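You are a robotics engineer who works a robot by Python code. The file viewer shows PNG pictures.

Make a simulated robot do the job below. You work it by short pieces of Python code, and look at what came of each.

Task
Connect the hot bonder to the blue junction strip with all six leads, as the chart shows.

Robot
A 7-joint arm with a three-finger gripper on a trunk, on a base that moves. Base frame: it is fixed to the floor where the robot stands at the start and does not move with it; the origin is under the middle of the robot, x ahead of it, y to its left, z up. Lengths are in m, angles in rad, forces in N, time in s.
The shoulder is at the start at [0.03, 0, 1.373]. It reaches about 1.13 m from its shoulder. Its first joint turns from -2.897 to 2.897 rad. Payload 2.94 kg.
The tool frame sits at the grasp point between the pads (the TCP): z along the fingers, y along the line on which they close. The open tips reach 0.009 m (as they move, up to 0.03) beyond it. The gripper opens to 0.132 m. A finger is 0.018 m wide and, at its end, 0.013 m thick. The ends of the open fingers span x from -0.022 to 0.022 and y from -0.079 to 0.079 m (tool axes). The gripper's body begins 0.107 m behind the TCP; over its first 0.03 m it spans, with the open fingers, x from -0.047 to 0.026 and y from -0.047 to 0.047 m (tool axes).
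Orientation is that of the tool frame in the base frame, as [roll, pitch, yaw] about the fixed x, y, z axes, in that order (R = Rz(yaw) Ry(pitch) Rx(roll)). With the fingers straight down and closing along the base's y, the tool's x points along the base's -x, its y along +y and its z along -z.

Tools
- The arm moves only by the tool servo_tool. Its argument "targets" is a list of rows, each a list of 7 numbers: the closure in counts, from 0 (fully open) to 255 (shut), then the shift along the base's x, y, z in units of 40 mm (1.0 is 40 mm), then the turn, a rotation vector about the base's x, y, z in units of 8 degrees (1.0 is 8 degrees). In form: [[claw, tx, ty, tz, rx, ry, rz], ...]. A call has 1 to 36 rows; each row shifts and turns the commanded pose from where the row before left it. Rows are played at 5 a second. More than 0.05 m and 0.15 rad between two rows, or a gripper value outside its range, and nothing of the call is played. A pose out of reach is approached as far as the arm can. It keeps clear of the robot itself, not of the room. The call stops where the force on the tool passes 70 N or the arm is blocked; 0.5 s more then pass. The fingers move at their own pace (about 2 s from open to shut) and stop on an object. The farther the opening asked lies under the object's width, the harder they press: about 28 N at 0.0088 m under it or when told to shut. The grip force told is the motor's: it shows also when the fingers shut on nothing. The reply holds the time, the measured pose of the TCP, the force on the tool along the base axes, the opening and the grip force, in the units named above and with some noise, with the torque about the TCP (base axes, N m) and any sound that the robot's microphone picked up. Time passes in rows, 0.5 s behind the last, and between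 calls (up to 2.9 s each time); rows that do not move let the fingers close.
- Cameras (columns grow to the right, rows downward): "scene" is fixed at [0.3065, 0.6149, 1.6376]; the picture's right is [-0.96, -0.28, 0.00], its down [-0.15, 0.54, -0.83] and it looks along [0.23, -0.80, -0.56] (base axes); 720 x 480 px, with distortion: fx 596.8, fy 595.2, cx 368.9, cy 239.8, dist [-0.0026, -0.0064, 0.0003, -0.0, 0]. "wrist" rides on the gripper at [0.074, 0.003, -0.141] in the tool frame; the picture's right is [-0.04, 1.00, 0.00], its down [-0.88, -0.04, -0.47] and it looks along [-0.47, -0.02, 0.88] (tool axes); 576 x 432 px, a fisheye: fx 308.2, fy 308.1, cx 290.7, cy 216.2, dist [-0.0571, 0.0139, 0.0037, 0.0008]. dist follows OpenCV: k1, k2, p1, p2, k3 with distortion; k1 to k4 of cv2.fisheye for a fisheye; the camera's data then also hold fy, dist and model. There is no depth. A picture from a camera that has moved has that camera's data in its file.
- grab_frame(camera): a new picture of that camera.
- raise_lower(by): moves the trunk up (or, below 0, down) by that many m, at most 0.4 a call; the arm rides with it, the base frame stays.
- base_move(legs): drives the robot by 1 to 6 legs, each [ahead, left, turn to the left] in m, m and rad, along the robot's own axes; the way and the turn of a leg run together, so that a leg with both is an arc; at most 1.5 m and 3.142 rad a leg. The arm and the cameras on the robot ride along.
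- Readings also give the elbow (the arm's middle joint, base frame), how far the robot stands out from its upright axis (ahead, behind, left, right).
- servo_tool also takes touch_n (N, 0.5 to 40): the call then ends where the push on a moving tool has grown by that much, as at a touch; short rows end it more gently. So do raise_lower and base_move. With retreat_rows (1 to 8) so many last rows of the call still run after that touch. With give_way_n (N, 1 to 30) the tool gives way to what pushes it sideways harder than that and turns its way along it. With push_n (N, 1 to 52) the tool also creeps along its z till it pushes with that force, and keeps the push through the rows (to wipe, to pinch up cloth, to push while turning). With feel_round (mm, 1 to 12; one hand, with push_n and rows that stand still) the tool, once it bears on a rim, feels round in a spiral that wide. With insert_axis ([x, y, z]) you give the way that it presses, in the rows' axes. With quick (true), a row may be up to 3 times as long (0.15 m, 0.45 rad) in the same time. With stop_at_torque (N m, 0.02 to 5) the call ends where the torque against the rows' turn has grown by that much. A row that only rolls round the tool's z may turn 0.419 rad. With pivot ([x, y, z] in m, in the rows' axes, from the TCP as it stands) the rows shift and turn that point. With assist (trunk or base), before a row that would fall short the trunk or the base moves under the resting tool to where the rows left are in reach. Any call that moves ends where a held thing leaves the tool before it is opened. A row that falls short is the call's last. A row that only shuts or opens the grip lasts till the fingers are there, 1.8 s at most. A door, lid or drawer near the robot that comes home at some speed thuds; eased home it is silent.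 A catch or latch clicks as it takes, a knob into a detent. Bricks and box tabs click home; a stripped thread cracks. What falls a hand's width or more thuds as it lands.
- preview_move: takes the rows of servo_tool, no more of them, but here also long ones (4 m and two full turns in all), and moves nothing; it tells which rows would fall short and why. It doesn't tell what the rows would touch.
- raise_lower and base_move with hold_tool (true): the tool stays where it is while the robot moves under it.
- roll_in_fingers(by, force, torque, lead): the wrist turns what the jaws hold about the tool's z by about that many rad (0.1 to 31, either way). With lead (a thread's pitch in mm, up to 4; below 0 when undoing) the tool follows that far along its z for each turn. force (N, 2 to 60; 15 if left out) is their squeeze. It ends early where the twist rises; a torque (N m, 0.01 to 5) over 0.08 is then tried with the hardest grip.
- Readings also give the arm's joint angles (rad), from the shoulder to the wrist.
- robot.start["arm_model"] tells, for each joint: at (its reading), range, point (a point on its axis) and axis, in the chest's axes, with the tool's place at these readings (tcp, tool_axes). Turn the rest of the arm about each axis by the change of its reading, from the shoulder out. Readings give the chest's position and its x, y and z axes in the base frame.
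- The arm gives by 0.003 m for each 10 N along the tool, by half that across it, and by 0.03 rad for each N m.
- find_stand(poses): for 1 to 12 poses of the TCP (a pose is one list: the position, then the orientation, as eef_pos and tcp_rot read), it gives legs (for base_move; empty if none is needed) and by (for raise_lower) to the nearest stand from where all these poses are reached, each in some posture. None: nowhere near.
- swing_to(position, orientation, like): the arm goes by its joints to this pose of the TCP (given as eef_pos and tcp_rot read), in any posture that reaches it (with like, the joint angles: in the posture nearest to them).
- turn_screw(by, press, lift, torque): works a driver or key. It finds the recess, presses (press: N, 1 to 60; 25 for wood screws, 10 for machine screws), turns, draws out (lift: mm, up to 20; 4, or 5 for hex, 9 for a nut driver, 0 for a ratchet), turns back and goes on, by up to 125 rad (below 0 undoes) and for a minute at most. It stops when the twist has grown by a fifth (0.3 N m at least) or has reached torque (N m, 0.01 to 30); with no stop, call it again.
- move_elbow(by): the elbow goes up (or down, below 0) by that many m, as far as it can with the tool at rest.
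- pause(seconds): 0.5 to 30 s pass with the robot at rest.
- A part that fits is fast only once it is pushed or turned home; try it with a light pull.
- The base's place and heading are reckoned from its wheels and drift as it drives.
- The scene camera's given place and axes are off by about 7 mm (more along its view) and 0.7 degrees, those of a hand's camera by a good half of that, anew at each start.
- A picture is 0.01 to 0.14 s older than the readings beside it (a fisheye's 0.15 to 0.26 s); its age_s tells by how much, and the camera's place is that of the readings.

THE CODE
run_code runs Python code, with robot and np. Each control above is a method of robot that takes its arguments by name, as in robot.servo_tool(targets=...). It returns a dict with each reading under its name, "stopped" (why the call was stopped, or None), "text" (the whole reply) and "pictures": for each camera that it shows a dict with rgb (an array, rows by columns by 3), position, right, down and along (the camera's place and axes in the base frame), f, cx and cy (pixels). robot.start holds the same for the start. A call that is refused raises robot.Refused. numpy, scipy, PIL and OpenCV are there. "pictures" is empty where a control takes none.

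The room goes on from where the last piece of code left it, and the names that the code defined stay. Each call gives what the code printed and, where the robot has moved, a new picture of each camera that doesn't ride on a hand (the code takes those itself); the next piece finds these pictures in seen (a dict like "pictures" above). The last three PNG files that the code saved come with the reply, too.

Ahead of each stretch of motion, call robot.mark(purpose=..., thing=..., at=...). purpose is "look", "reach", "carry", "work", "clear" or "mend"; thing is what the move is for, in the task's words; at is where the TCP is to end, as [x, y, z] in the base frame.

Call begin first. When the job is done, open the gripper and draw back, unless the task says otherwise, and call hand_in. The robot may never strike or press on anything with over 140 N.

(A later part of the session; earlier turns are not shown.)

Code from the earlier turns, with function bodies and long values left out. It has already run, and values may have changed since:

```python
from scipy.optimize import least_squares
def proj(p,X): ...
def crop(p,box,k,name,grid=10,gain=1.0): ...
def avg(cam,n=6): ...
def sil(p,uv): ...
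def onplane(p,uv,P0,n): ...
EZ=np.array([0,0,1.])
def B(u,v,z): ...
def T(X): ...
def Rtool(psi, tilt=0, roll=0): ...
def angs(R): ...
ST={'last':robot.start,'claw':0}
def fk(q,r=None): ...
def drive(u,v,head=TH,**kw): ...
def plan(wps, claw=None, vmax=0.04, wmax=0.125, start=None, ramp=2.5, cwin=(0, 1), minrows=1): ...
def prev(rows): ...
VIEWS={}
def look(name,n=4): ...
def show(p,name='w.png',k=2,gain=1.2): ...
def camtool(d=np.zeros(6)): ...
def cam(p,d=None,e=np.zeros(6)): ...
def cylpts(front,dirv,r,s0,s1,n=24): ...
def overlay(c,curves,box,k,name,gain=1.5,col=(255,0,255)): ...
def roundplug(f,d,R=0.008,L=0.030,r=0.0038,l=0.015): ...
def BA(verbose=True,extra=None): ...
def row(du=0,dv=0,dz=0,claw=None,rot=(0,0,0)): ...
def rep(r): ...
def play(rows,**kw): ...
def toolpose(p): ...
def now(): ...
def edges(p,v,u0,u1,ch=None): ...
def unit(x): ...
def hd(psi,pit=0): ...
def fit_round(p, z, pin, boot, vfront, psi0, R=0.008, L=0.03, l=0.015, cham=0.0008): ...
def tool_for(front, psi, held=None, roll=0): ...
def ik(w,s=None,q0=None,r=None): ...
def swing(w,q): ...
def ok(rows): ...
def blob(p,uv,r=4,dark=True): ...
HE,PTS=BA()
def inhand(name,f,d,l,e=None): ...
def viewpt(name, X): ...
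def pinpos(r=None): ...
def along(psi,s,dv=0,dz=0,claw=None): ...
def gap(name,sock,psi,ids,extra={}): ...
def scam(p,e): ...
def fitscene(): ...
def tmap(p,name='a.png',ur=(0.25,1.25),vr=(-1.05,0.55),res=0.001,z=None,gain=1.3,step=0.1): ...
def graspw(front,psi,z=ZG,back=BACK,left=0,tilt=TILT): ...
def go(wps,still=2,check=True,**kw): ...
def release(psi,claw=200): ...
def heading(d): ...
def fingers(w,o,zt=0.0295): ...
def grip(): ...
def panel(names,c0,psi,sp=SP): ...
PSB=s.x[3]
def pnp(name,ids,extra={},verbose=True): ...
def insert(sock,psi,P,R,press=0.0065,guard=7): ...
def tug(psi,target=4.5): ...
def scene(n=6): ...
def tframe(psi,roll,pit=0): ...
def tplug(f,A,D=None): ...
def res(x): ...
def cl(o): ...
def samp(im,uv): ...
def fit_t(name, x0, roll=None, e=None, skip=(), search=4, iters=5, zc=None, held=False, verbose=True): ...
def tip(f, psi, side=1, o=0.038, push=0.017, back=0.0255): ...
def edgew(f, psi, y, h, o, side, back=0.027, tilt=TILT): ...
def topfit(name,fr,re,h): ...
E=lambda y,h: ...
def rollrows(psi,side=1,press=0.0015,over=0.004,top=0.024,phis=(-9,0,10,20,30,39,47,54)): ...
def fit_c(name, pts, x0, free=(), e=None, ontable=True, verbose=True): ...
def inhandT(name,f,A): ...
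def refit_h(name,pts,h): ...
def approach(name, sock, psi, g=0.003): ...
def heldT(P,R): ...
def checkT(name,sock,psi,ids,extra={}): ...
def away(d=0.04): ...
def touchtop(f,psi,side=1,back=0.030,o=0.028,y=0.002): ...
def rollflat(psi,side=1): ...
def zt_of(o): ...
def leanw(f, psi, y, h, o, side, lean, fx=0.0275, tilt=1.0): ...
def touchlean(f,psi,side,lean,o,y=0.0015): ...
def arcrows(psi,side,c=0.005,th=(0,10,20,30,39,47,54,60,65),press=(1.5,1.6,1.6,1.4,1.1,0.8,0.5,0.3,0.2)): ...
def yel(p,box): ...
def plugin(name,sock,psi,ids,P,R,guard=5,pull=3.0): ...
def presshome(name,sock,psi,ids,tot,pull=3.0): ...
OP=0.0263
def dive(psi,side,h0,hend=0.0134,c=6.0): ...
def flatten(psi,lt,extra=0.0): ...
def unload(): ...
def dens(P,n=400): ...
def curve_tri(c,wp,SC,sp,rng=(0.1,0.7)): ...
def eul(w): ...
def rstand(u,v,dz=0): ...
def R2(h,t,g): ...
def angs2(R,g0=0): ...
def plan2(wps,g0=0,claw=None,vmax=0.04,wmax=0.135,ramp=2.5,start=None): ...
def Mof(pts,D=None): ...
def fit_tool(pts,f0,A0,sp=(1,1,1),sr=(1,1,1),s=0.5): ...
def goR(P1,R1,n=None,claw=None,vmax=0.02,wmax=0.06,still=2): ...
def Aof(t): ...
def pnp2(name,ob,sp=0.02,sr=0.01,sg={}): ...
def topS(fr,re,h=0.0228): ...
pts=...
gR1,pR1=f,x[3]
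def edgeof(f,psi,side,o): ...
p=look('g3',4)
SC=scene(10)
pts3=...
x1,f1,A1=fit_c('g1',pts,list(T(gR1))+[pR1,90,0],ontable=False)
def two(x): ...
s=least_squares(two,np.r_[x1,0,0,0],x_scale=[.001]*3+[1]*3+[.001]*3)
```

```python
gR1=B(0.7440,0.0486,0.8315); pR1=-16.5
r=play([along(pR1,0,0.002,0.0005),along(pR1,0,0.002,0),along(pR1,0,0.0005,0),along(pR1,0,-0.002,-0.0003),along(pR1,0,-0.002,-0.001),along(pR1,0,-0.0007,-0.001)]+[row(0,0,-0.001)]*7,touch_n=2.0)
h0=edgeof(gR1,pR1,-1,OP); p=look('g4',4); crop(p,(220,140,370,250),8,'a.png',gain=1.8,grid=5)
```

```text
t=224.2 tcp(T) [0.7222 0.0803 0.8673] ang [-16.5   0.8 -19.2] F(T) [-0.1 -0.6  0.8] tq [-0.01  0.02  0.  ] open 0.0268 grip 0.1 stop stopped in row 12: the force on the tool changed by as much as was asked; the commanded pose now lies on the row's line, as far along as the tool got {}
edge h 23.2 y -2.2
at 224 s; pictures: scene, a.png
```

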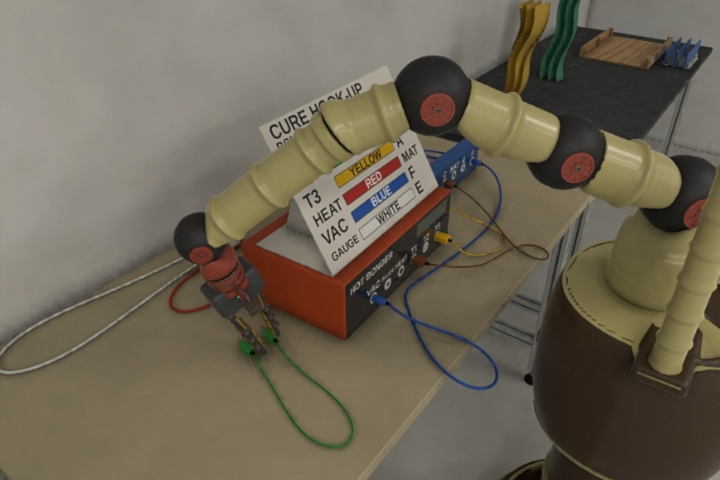

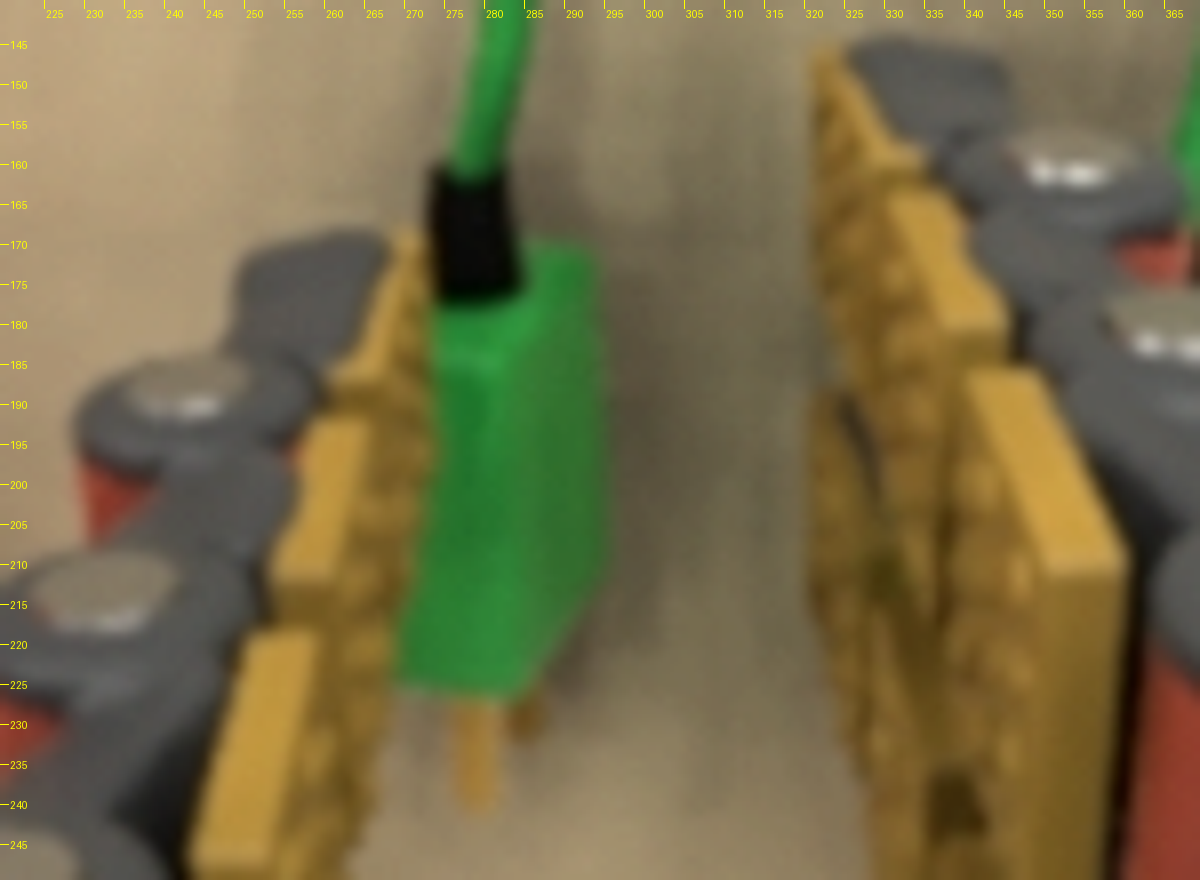

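```python
r=play([along(pR1,0.002,0,0.0004),along(pR1,0.0003,0,-0.001),row(0,0,-0.001),row(),row()])
h0=edgeof(gR1,pR1,-1,OP); print('F',T(r['mean force']),'torque about heading',np.array(r['torque'])@hd(pR1))
p=look('g5',4); crop(p,(220,140,370,250),8,'a.png',gain=1.8,grid=5)
```

```text
t=225.3 tcp(T) [0.7257 0.0778 0.8659] ang [-16.5   0.9 -19.3] F(T) [-1.  -0.3  4.4] tq [-0.12  0.06 -0.06] open 0.027 grip 1.1 stop None {'mean force': [-1.78, -0.28, 4.27]}
edge h 21.9 y -0.8
F [-1.6162 -0.7967  4.27  ] torque about heading -0.13316505232246026
at 225 s; pictures: scene, a.png
```

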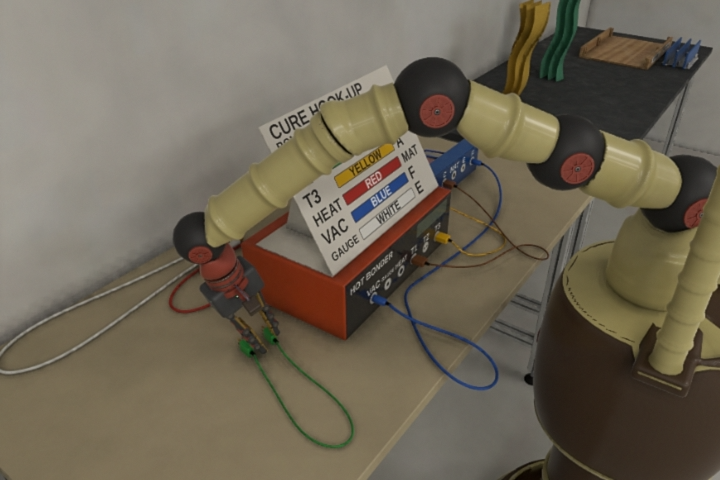

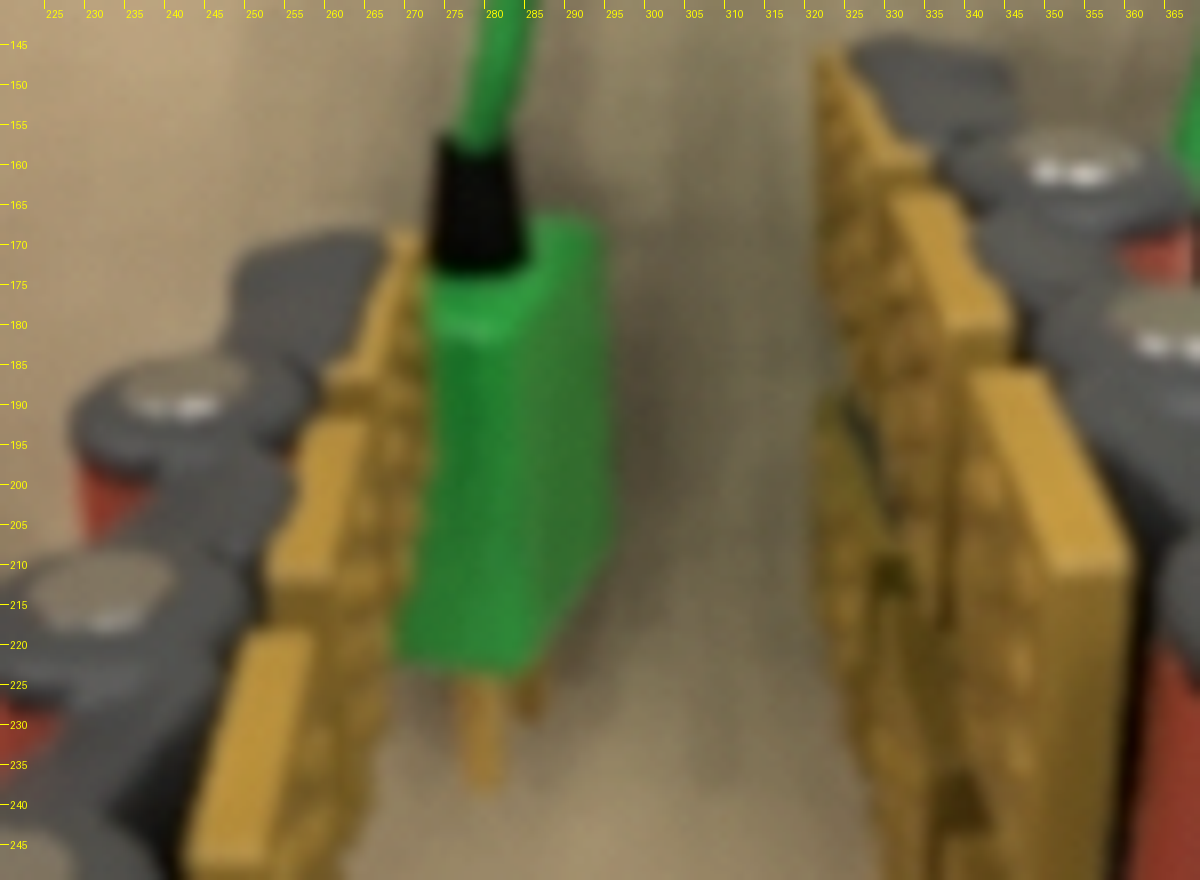

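```python
def dive2(psi,side,h0,pressed=0.0,hend=0.0134,c=5.0):
    st=[(c-2.5,0.1-0.8+pressed*1000),(3.5,0),(3.5,-0.8),(3,-1.7),(2.2,-2.3),(1.2,-2.1),(0.3,-1.5)]; k=((hend-h0)*1000+0.7)/-8.4
    rows=[along(psi,0,side*a/1000,b/1000*(k if i>1 else 1)) for i,(a,b) in enumerate(st)]
    return play(rows+[row(claw=255)]*5)
r=dive2(pR1,-1,0.0227,pressed=0.0012,hend=0.0136,c=5.0); edgeof(gR1,pR1,-1,OP)
p=look('g6',6); crop(p,(240,140,360,250),9,'a.png',gain=1.8,grid=5)
```

```text
t=229.2 tcp(T) [0.7219 0.0624 0.8567] ang [-16.1   0.8 -18.9] F(T) [-0.2 -0.1 -0.3] tq [-0.03  0.01 -0.04] open 0.0254 grip 27.6 stop None {'mean force': [0.13, 0.07, 0.13]}
edge h 12.5 y 14.8
at 229 s; pictures: scene, a.png
```

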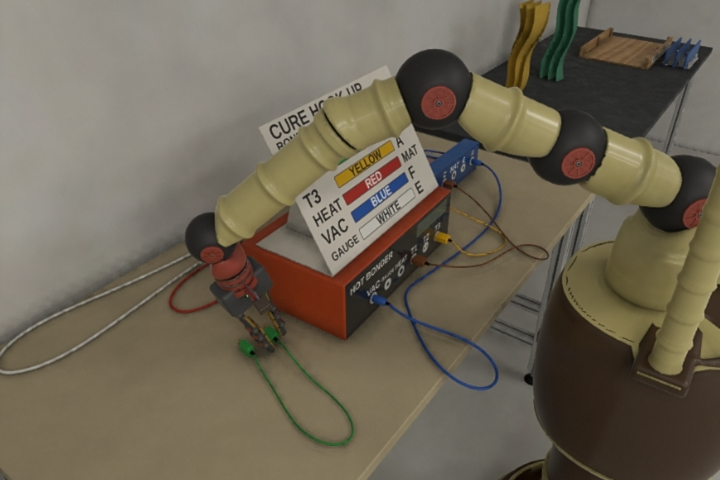

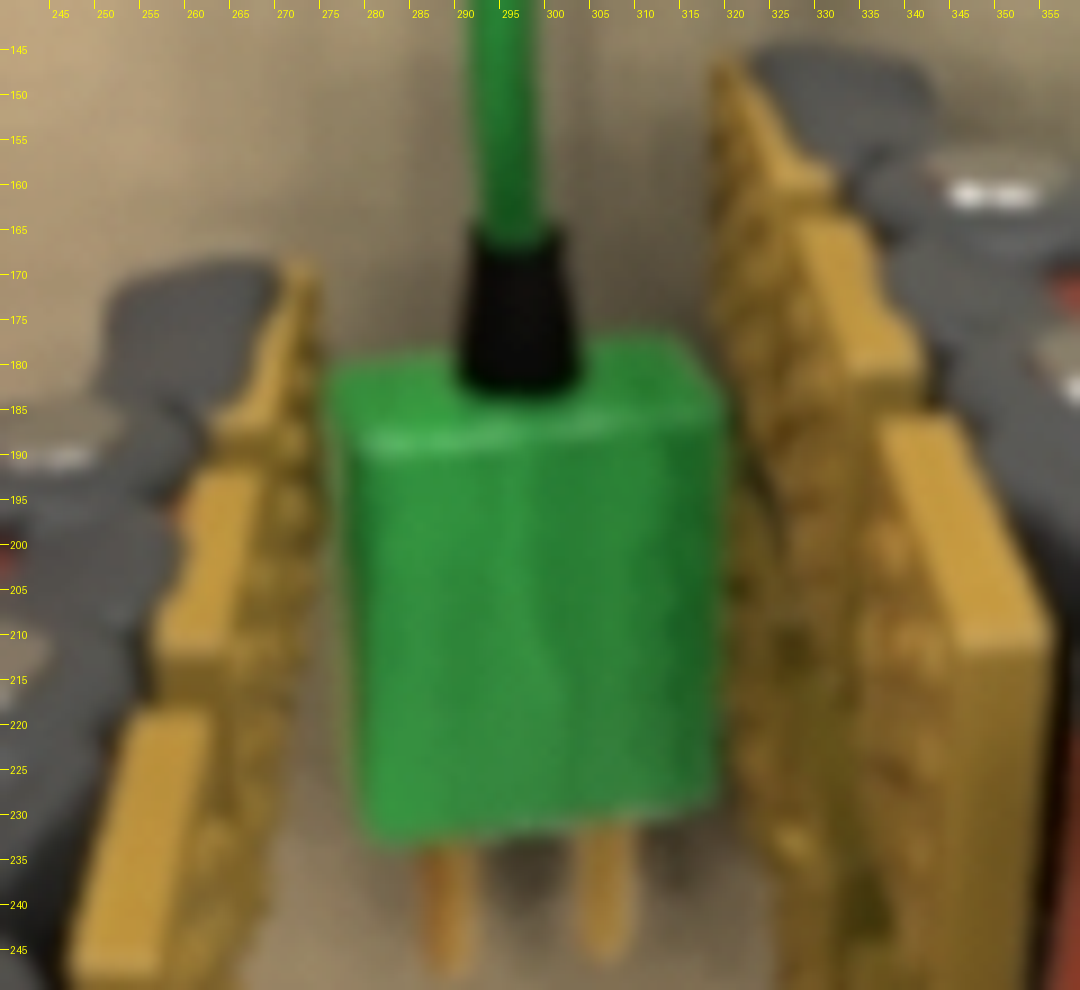

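```python
pts6=[((-1,1,-1),(315.5,176)),((-1,-1,-1),(275.5,179.7)),((-1,1,1),(320.3,185.2)),((-1,-1,1),(278.5,189.3)),((1,1,1),(319.5,229.8)),((1,-1,1),(279.8,234.2)),(('pin',1),(306.8,246)),(('pin',-1),(289.3,247.8))]
x,f,A=fit_c('g6',pts6,[0.742,0.04,0.832,-16,-30,0],ontable=False)
x,f,A=fit_c('g6',pts6,[0.742,0.04,0.832,-16,-30,0],ontable=True)
HELD=inhandT('g6',f,A); overlay(cam(VIEWS['g6']),tplug(f,A),(240,140,360,250),9,'a.png',gain=1.8)
tg=tool_for(PTS['T2']-hd(PSB)*(HELD['l']+0.02)+EZ*0.002,PSB); print(np.round(tg,3))
```

```text
fit g6 [  0.7444   0.0482   0.8357 -17.8651 -28.4749  -2.0557] sd [0.0006 0.0005 0.0011 0.4498 1.0473 0.7491] [-0.2  0.1 -0.  -0.2  0.3  0.2 -0.3 -0.2 -0.4 -0.1  0.5 -0.2 -0.   0.1  0.1  0.3 -0.6]
fit g6 [  0.7459   0.0467   0.8326 -17.4086 -28.4546  -0.9509] sd [0.0003 0.0003 0.0005 0.438  1.0869 0.6916] [-0.6  0.8  0.5  0.4 -0.3  0.2  0.2 -0.3 -0.8 -0.5  0.9 -0.7 -0.1 -0.2  0.3  0.  -0.3  0.8]
{'f': array([-0.027 , -0.0002,  0.0259]), 'd': array([-0.9992, -0.0158,  0.0377]), 'up': array([-0.0398,  0.1659, -0.9853]), 'l': 0.0157}
[ 0.537 -0.347  0.892  0.317  2.315  9.55 ]
at 229 s; pictures: a.png
```

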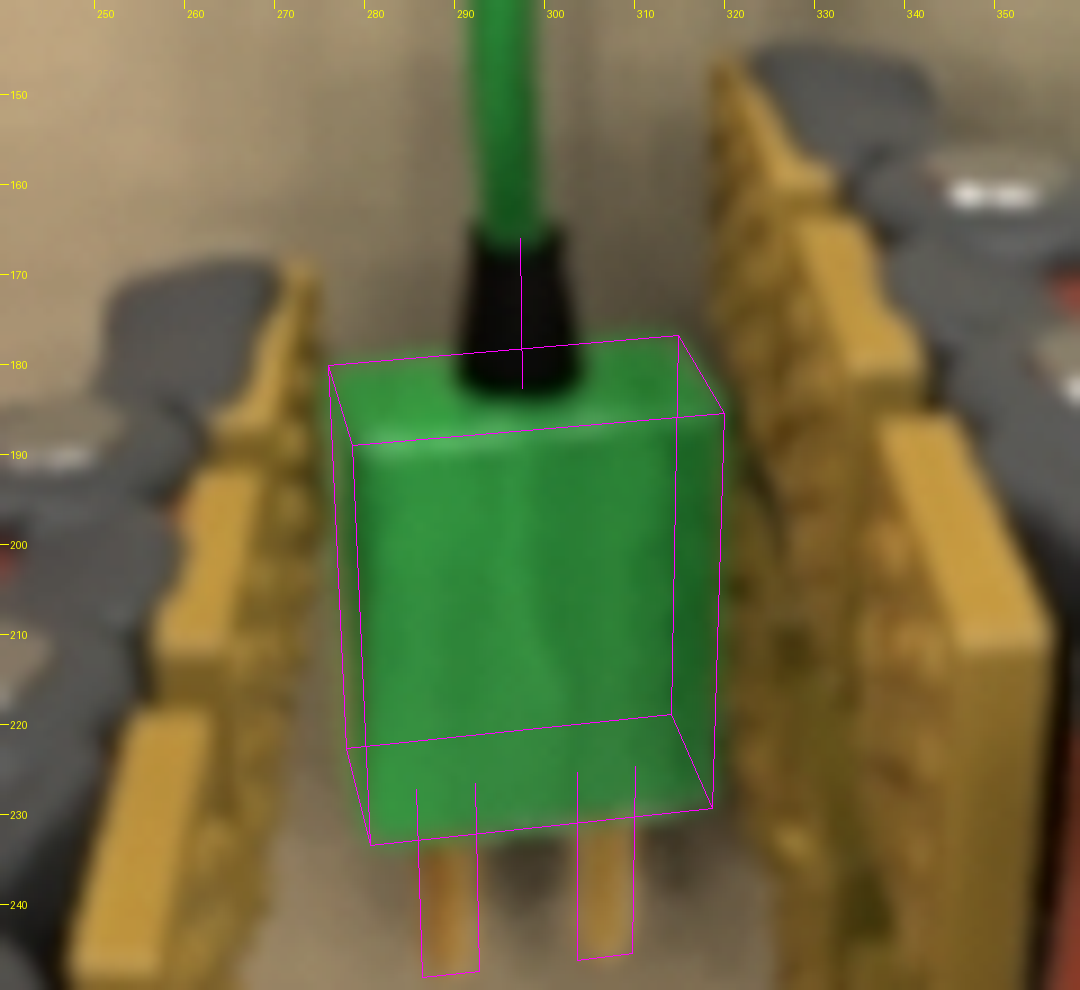

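```python
x,f,A=fit_c('g6',pts6,[0.742,0.04,0.832,-16,-30,0],ontable=False,verbose=False); HELD=inhandT('g6',f,A)
tg=tool_for(PTS['T2']-hd(PSB)*(HELD['l']+0.018)+EZ*0.002,PSB); print(np.round(tg,3))
robot.mark(purpose='carry',thing='green lead to T2',at=[float(x) for x in B(*tg[:3])])
r=go([(0.715,0.07,0.90,-28,1,-14),(0.64,0.065,0.945,-65,0,-6),(0.545,-0.01,0.955,-82,0,0),(0.53,-0.19,0.955,-65,0,3),(0.53,-0.325,0.935,-18,1,8),tg],wmax=0.135)
if r:
    p=look('g7',6); show(p,'w.png',2,1.4)
```

```text
{'f': array([-0.0252, -0.0002,  0.0226]), 'd': array([-0.9981, -0.0171,  0.0585]), 'up': array([-0.0606,  0.1657, -0.9843]), 'l': 0.0157}
[ 0.541 -0.346  0.888  0.392  3.521  9.538]
t=235.4 tcp(T) [ 0.5406 -0.3458  0.8885] ang [0.1 3.6 9.2] F(T) [ 0.3 -0.5 -0.1] tq [-0.03  0.01 -0.01] open 0.0254 grip 28.1 stop None {'mean force': [-0.37, -0.01, -0.45]}
  q [0.204, 0.354, 0.269, 2.218, 0.576, 0.319, -0.766]
at 235 s; pictures: scene, w.png
```

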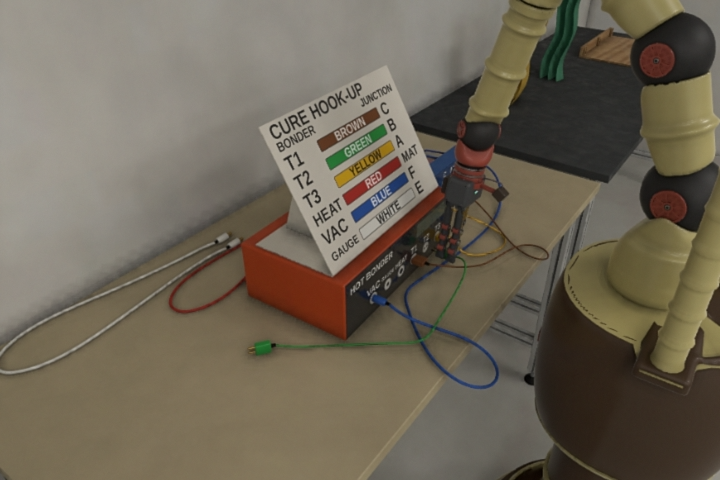

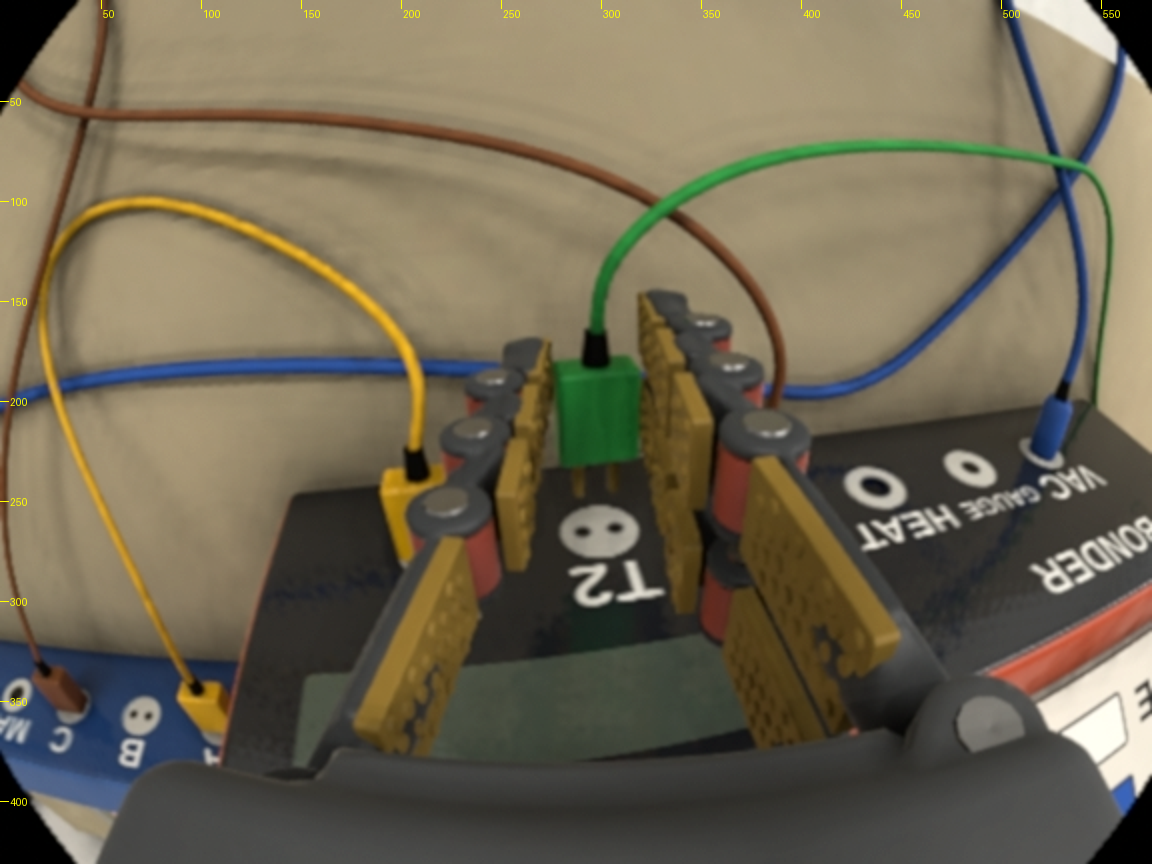

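```python
IDS=['T2_L','T2_R','GAUGE','HEAT','B_L','B_R','MAT']
P,R=gap('g7','T2',PSB,IDS); crop(VIEWS['g7'],(240,140,360,250),9,'w.png',gain=1.8,grid=5)
r=approach('g7','T2',PSB)
if r:
    p=look('g8',6); P,R=checkT('g8','T2',PSB,['GAUGE','HEAT','B_L','B_R','MAT'])
```

```text
pnp g7 dP [ 0.4 -1.   1.4] dR [ 0.18  0.08 -0.11] {'T2_L': [0.0, 0.1], 'T2_R': [0.0, 0.2], 'GAUGE': [0.1, -0.1], 'HEAT': [-0.0, -0.1], 'B_L': [-0.1, -0.2], 'B_R': [-0.1, -0.2], 'MAT': [0.2, 0.1]}
front face: along -33.4, left -0.9, up 3.5 mm dir [-1. -0.]
t=236.7 tcp(T) [ 0.5544 -0.345   0.8875] ang [0.6 3.3 9.6] F(T) [ 0.7  0.5 -1. ] tq [-0.03  0.03  0.  ] open 0.0254 grip 27.8 stop None {'mean force': [-0.01, 0.12, -0.21]}
  q [0.201, 0.382, 0.257, 2.185, 0.555, 0.342, -0.747]
pnp g8 dP [ 0.4 -0.6 -0.4] dR [ 0.16  0.06 -0.15] {'GAUGE': [0.0, -0.0], 'HEAT': [-0.1, 0.1], 'B_L': [0.0, -0.1], 'B_R': [-0.0, -0.0]}
front face: along -19.7, left 0.7, up 0.6 mm dir [-0.5 -0.3]
roll 0.3
at 237 s; pictures: scene, w.png, a.png
```

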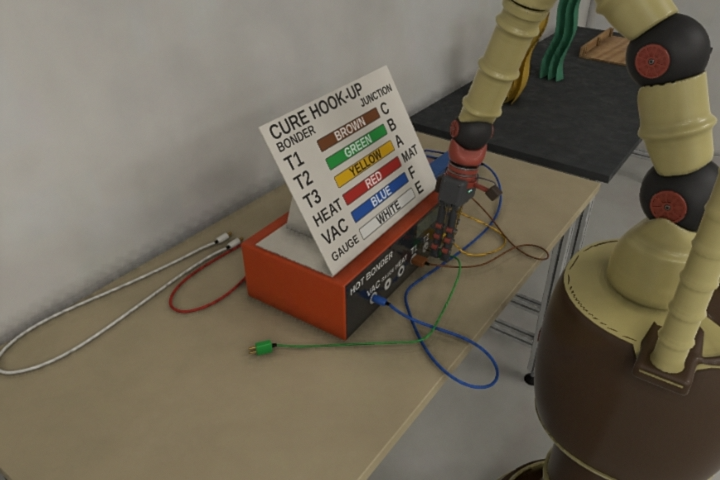

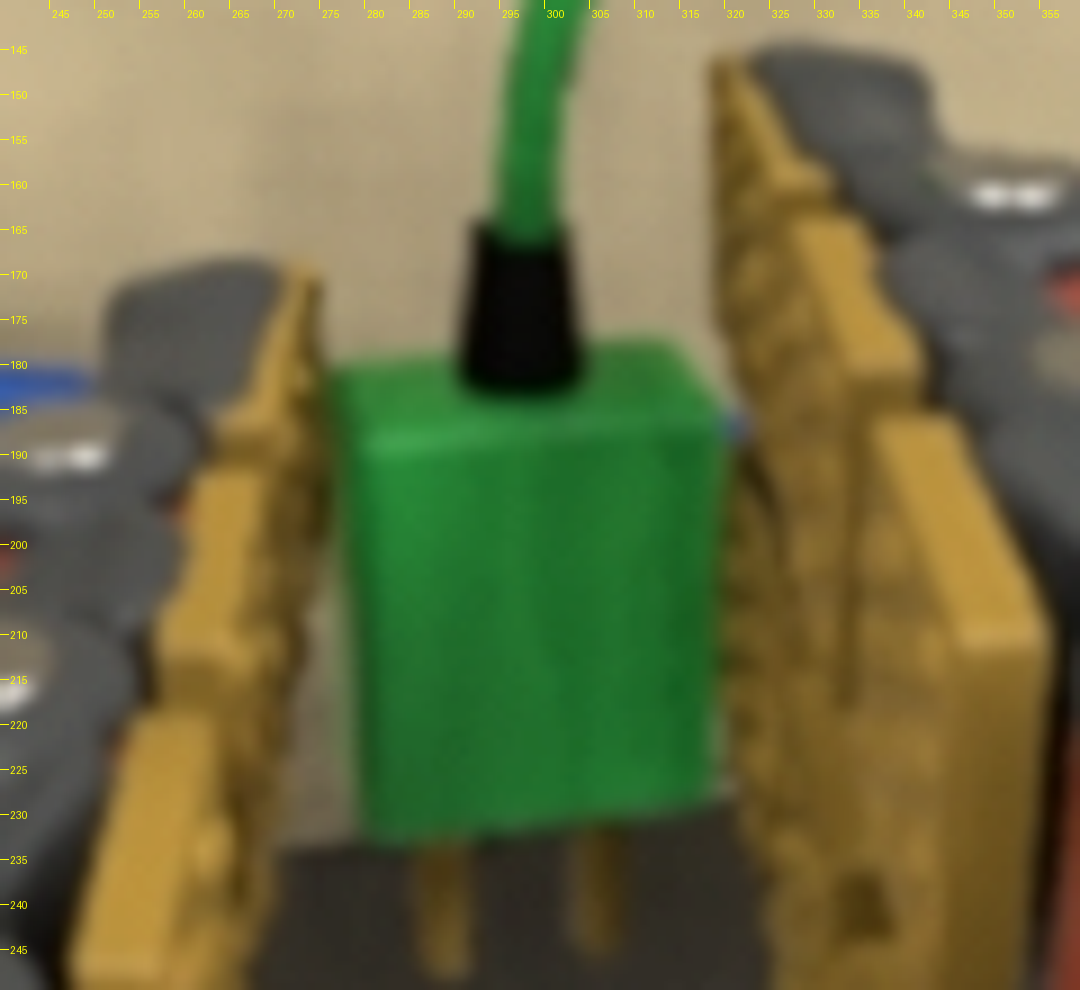

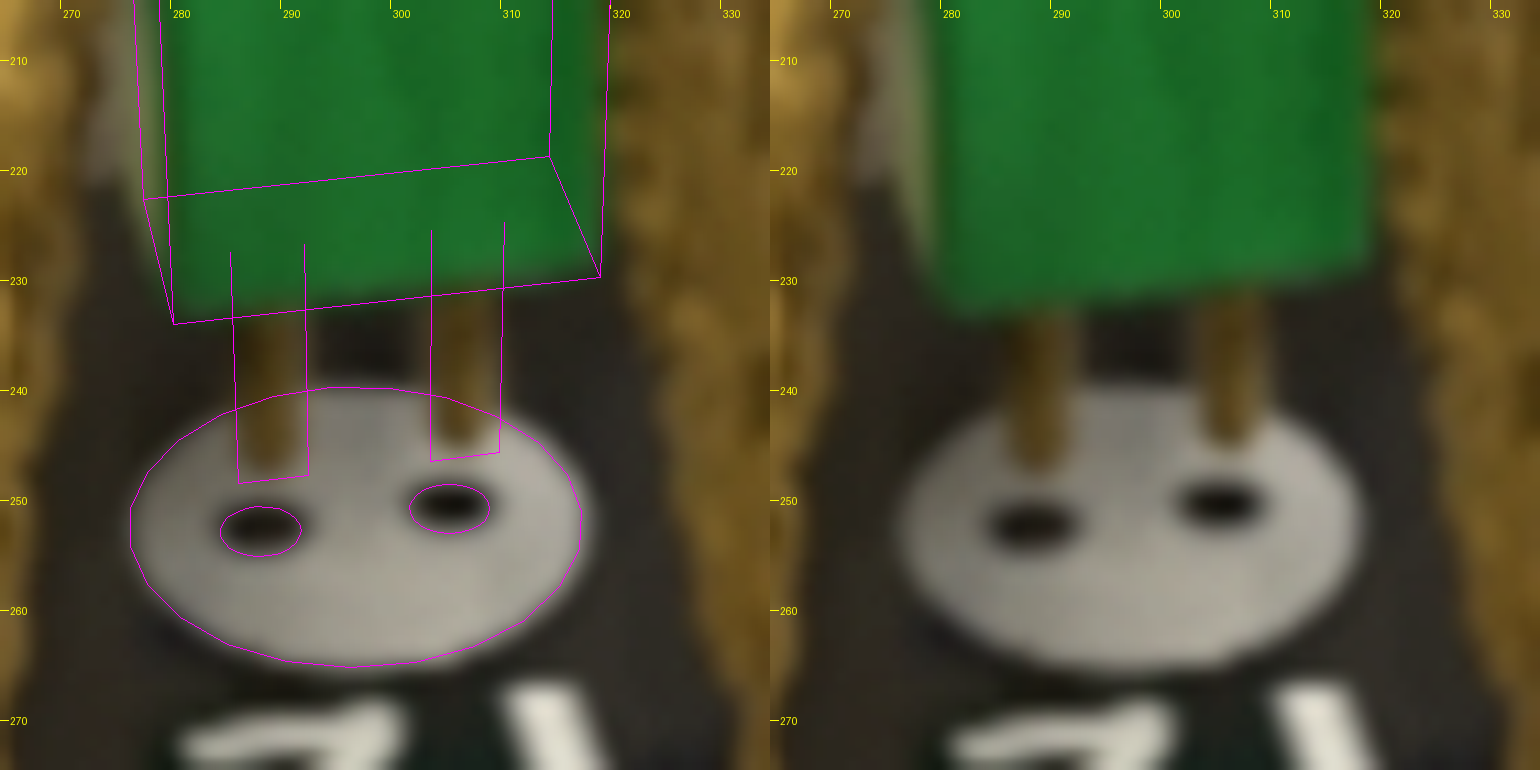

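```python
okk,p=plugin('g9','T2',PSB,['GAUGE','HEAT','B_L','B_R','MAT'],P-EZ*0.0002,R,guard=8,pull=3.5)
```

```text
t=238.4 tcp(T) [ 0.5589 -0.3456  0.8852] ang [0.7 3.4 9.6] F(T) [-0.5  1.5  0.1] tq [0.02 0.05 0.05] open 0.0252 grip 27.7 stop stopped in row 6: the force on the tool changed by as much as was asked; the commanded pose now lies on the row's line, as far along as the tool got {}
snap False
pnp g9a dP [ 0.1 -0.3 -0.4] dR [ 0.24  0.08 -0.19] {'GAUGE': [0.1, -0.0], 'HEAT': [-0.0, 0.1], 'B_L': [-0.0, -0.1], 'B_R': [0.0, -0.0]}
front face: along -15.5, left 0.5, up -1.7 mm dir [-0.5 -0.2]
at 238 s; pictures: scene, a.png
```

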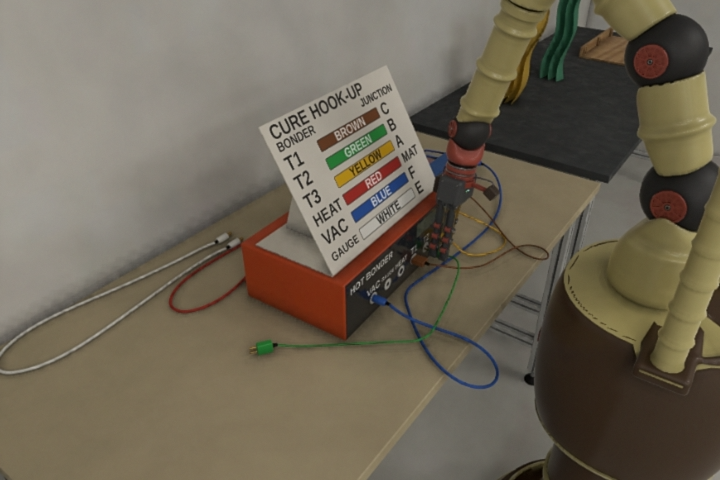

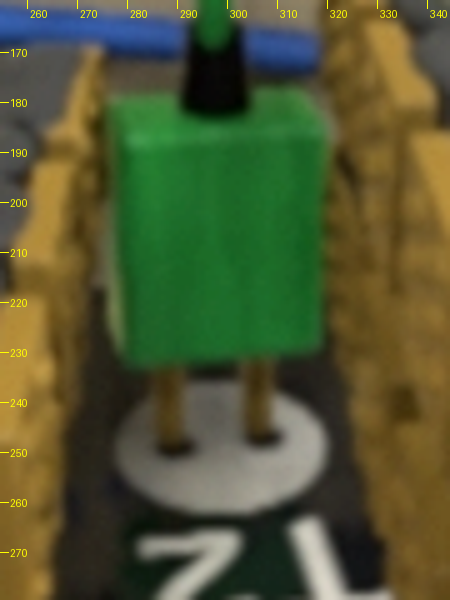

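```python
p=look('g10',8); P,R=checkT('g10','T2',PSB,['GAUGE','HEAT','B_L','B_R','MAT']); crop(p,(260,155,340,270),10,'w.png',gain=1.8,grid=5)
```

```text
pnp g10 dP [ 0.1 -0.3 -0.3] dR [ 0.24  0.08 -0.19] {'GAUGE': [0.1, -0.0], 'HEAT': [-0.0, 0.1], 'B_L': [-0.0, -0.1], 'B_R': [0.0, -0.0]}
front face: along -15.5, left 0.5, up -1.7 mm dir [-0.5 -0.2]
roll 0.3
at 238 s; pictures: a.png, w.png
```

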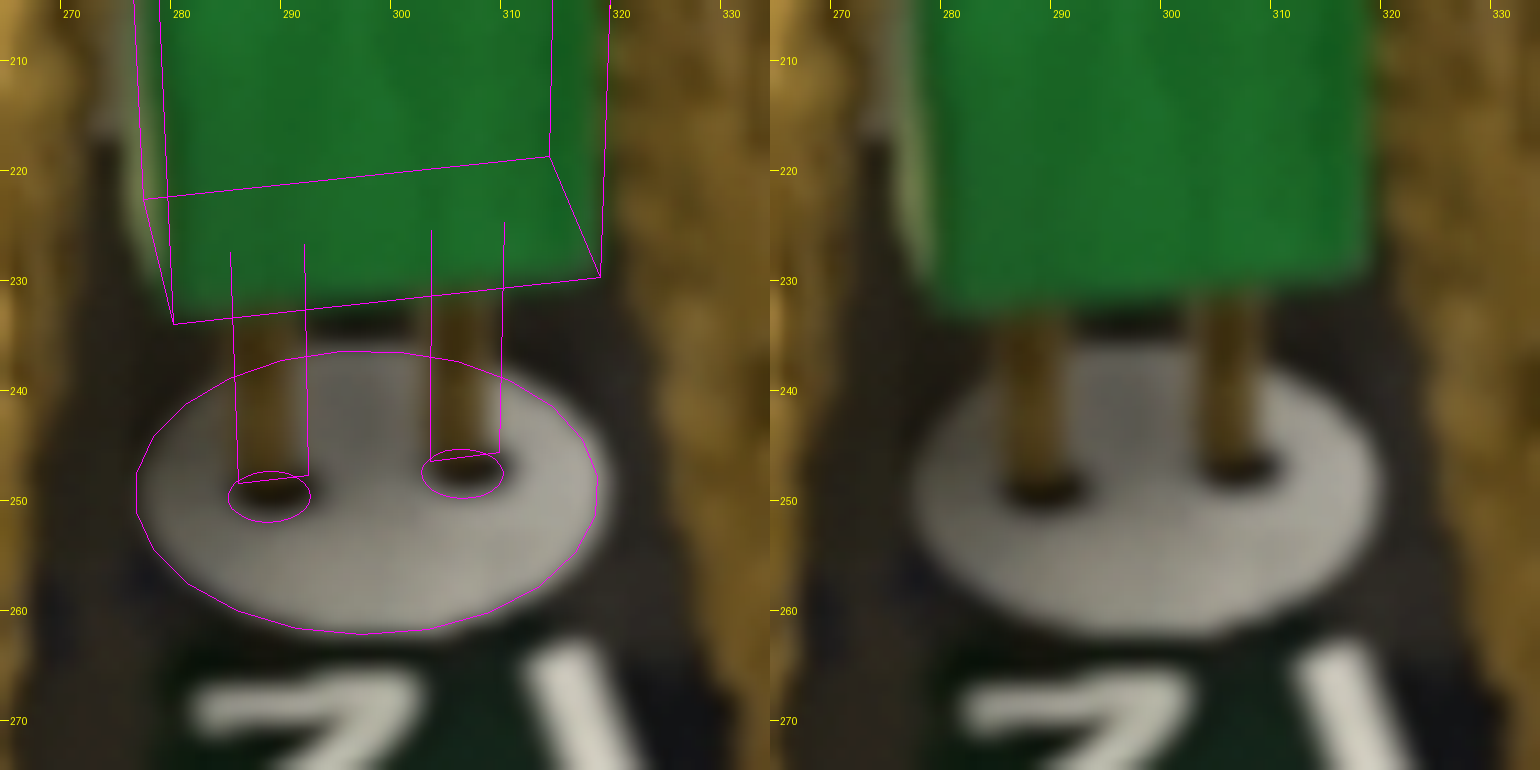

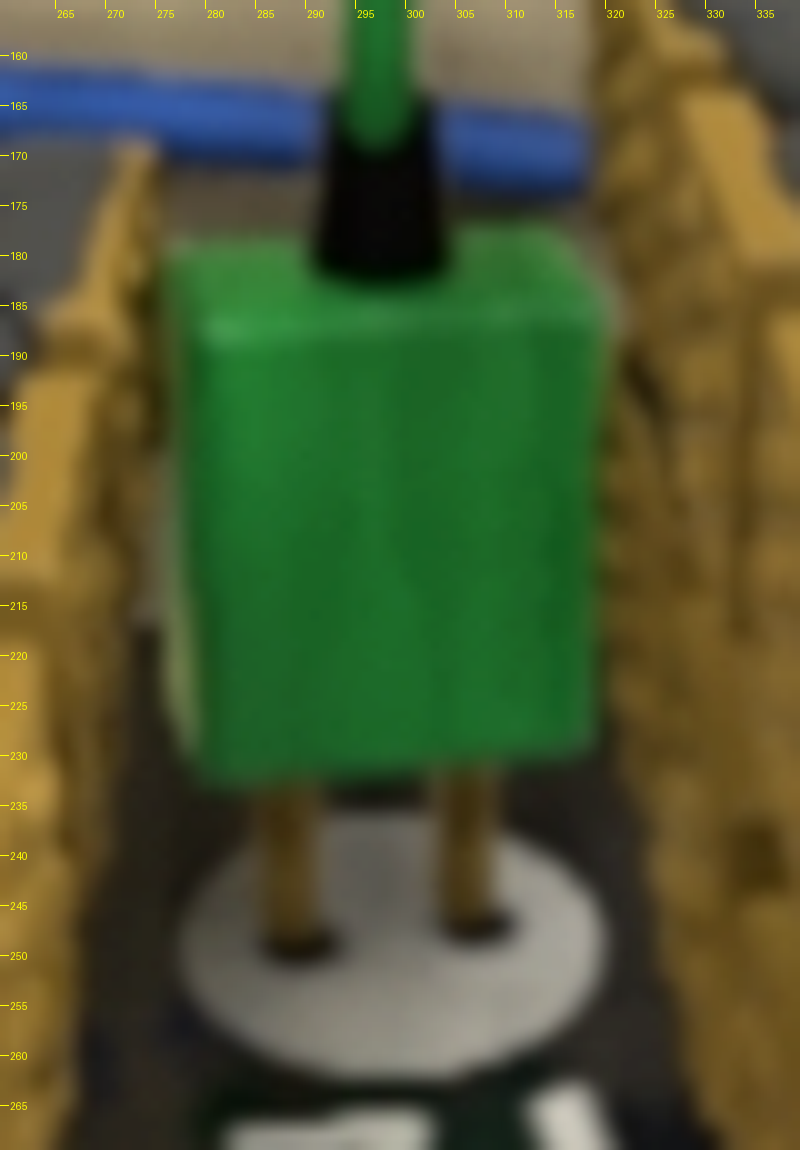

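```python
pts10=[((-1,1,-1),(315.3,176.3)),((-1,-1,-1),(275.7,178.4)),((-1,1,1),(320.6,185.0)),((-1,-1,1),(278.8,187.8)),((1,1,1),(319.2,230.3)),((1,-1,1),(279.3,233.8)),(('pin',1),(306.2,246)),(('pin',-1),(288.5,248))]
HELD=refit_h('g10',pts10,HELD); P,R=gap('g10','T2',PSB,['GAUGE','HEAT','B_L','B_R','MAT'])
tipd=P+R@(HELD['f']+HELD['d']*HELD['l'])-PTS['T2']; print('tip',np.round(T(tipd)*1000,1),'roll',np.degrees(heldT(P,R)[1][2,1]))
r=play([along(PSB,-0.0008,0.0001,0.001),along(PSB,0,0.0001,0.001),along(PSB,0.0008),along(PSB,0.001),along(PSB,0.0015),along(PSB,0.002),along(PSB,0.0025),along(PSB,0.0025),row()],touch_n=8)
p=look('g11',6); P,R=checkT('g11','T2',PSB,['GAUGE','HEAT','B_L','B_R','MAT'])
```

```text
shift mm [ 0.21  0.02 -0.01] turn deg [-0.2 -0.8  0.8] [ 0.3 -0.2  0.1  0.4  0.2  0.1 -0.4  0.3 -0.5 -0.5  0.4 -0.3 -0.2  0.3  0.1  0.1]
pnp g10 dP [ 0.1 -0.3 -0.3] dR [ 0.24  0.08 -0.19] {'GAUGE': [0.1, -0.0], 'HEAT': [-0.0, 0.1], 'B_L': [-0.0, -0.1], 'B_R': [0.0, -0.0]}
front face: along -15.8, left 0.2, up -1.5 mm dir [-1.4  0.4]
tip [-0.1 -0.  -1.4] roll 0.5656158932951835
t=240.4 tcp(T) [ 0.5651 -0.3455  0.8877] ang [0.6 3.1 9.4] F(T) [-6.4  0.1  0.9] tq [-0.05  0.14  0.04] open 0.0252 grip 27.4 stop None {}
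pnp g11 dP [ 0.4 -0.3 -0.4] dR [ 0.25  0.08 -0.19] {'GAUGE': [0.1, -0.0], 'HEAT': [-0.0, 0.1], 'B_L': [0.0, -0.1], 'B_R': [0.0, -0.0]}
front face: along -9.2, left 0.4, up 0.9 mm dir [-1.5  0.1]
roll 0.4
at 240 s; pictures: scene, a.png
```

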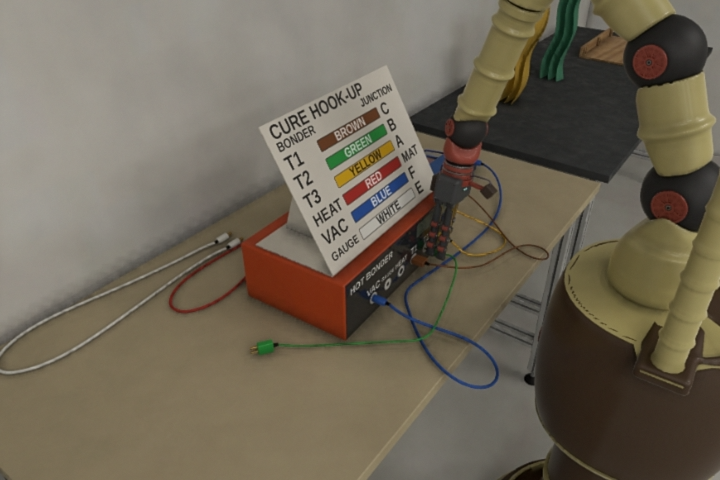

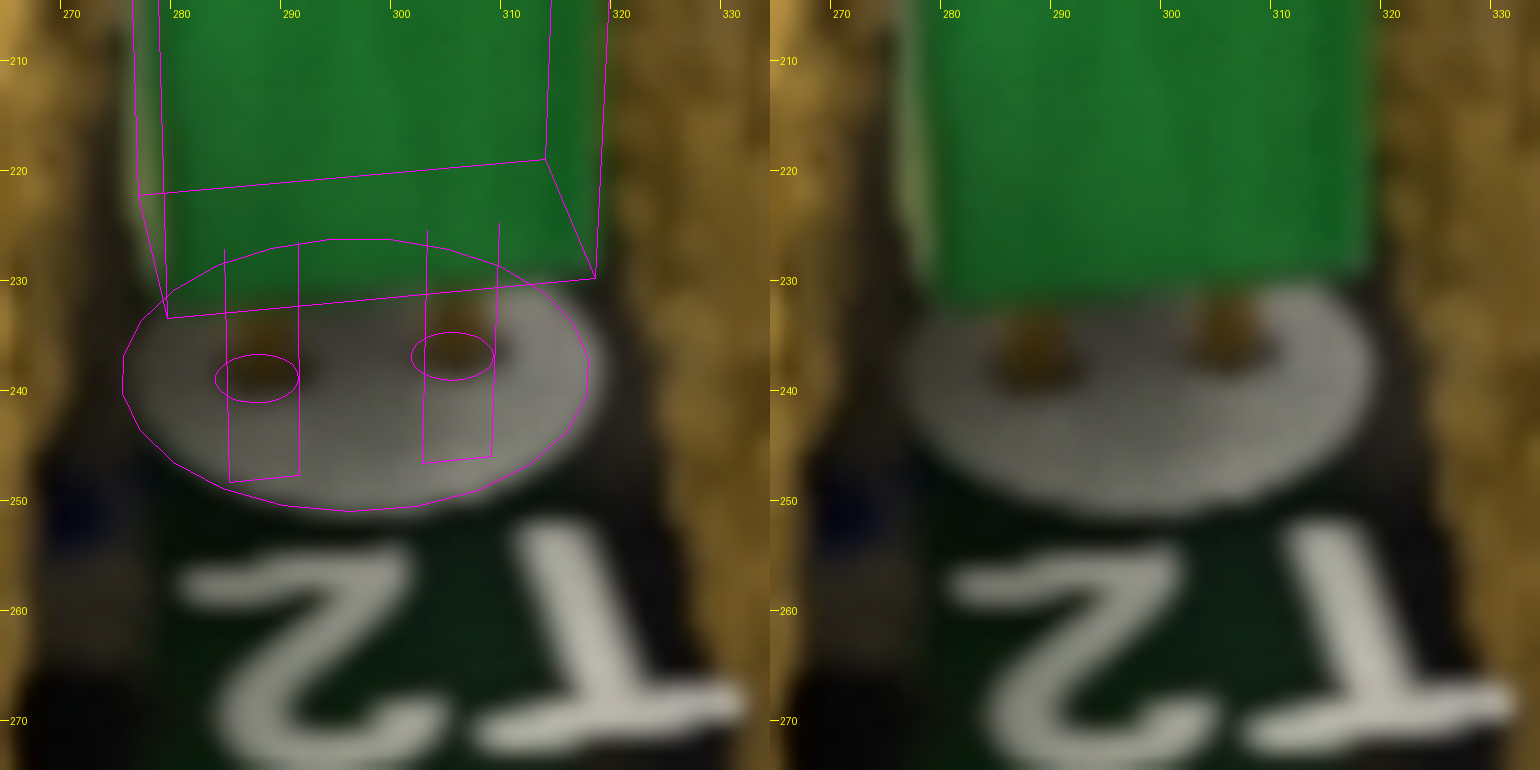

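```python
okk,p=presshome('g12','T2',PSB,['GAUGE','HEAT','B_L','B_R','MAT'],tot=0.0132,pull=3.5)
SC=scene(10); crop(SC,(230,325,295,370),16,'s.png',gain=1.5,grid=5)
```

```text
t=241.9 tcp(T) [ 0.5719 -0.345   0.8876] ang [0.6 2.3 9.5] F(T) [-21.5  -1.3   9.3] tq [-0.14  0.41  0.07] open 0.0252 grip 28.0 stop None {'mean force': [-21.61, 5.81, 9.43], 'heard': 'snap'}
pnp g12a dP [ 0.5 -0.8 -0.5] dR [ 0.14  0.04 -0.16] {'GAUGE': [0.1, 0.1], 'HEAT': [-0.1, 0.0], 'B_L': [-0.0, -0.0], 'B_R': [0.0, -0.0]}
front face: along -2.7, left 0.4, up 0.3 mm dir [-1.2 -0.6]
t=243.0 tcp(T) [ 0.5715 -0.3453  0.8878] ang [0.7 3.3 9.4] F(T) [0.4 2.  0.6] tq [-0.04  0.14  0.03] open 0.0252 grip 27.5 stop None {'mean force': [-0.14, 2.28, 0.57]}
pull 0.39828839504479235
pnp g12b dP [ 0.6 -0.9 -0.7] dR [ 0.16  0.06 -0.17] {'GAUGE': [0.1, 0.0], 'HEAT': [-0.1, 0.0], 'B_L': [0.0, -0.1], 'B_R': [0.0, 0.0]}
front face: along -2.6, left 0.0, up 0.8 mm dir [-1.4  0.3]
at 243 s; pictures: scene, a.png, s.png
```

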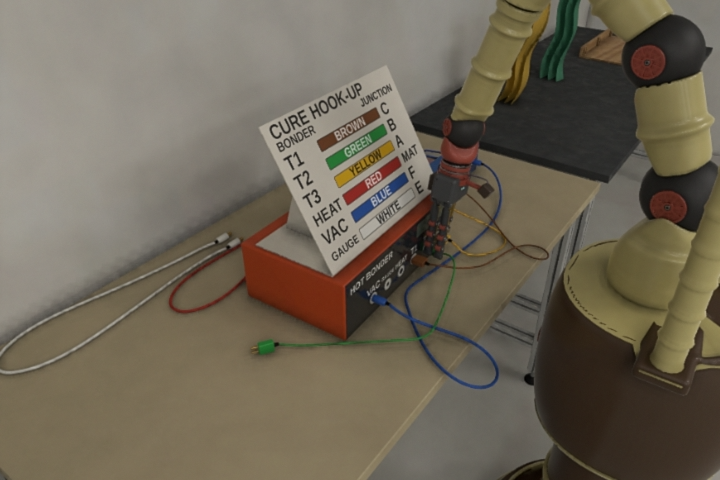

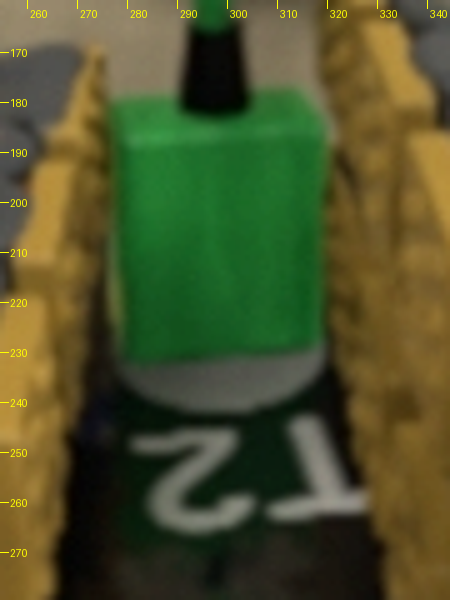

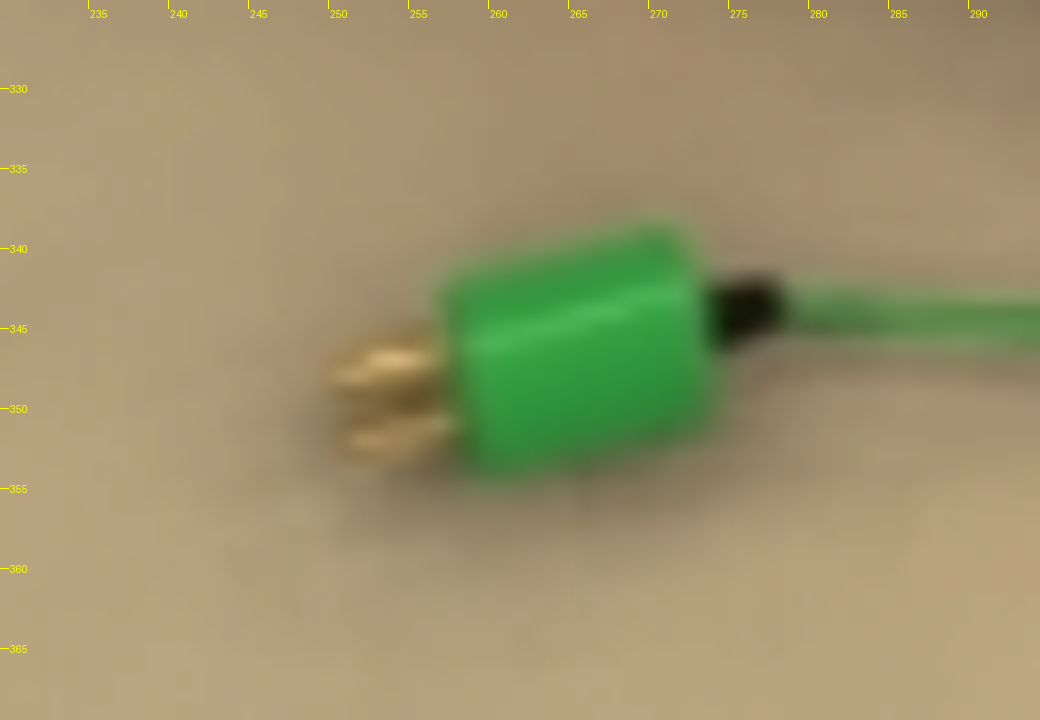

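```python
print('pull',tug(PSB,4.0)); p=look('g13',6); P,R=checkT('g13','T2',PSB,['GAUGE','HEAT','B_L','B_R','MAT'])
g2,p2=topS((257.7,344.2),(272.3,340.6))
```

```text
t=244.1 tcp(T) [ 0.5711 -0.3465  0.8872] ang [0.6 3.8 9.2] F(T) [ 5.6  1.8 -0.8] tq [-0.08  0.03  0.  ] open 0.0252 grip 28.1 stop None {'mean force': [5.96, -0.4, -0.8]}
pull 5.583610764485664
pnp g13 dP [0.8 0.1 0.4] dR [ 0.17  0.02 -0.11] {'GAUGE': [0.1, 0.1], 'HEAT': [-0.0, -0.0], 'B_L': [0.0, -0.0], 'B_R': [0.0, -0.0]}
front face: along -2.7, left -0.3, up 1.5 mm dir [-1.4  0.8]
roll 0.2
[0.7255 0.089  0.844 ] 53.30503928111104 0.02794975880252376
at 244 s; pictures: scene, a.png
```

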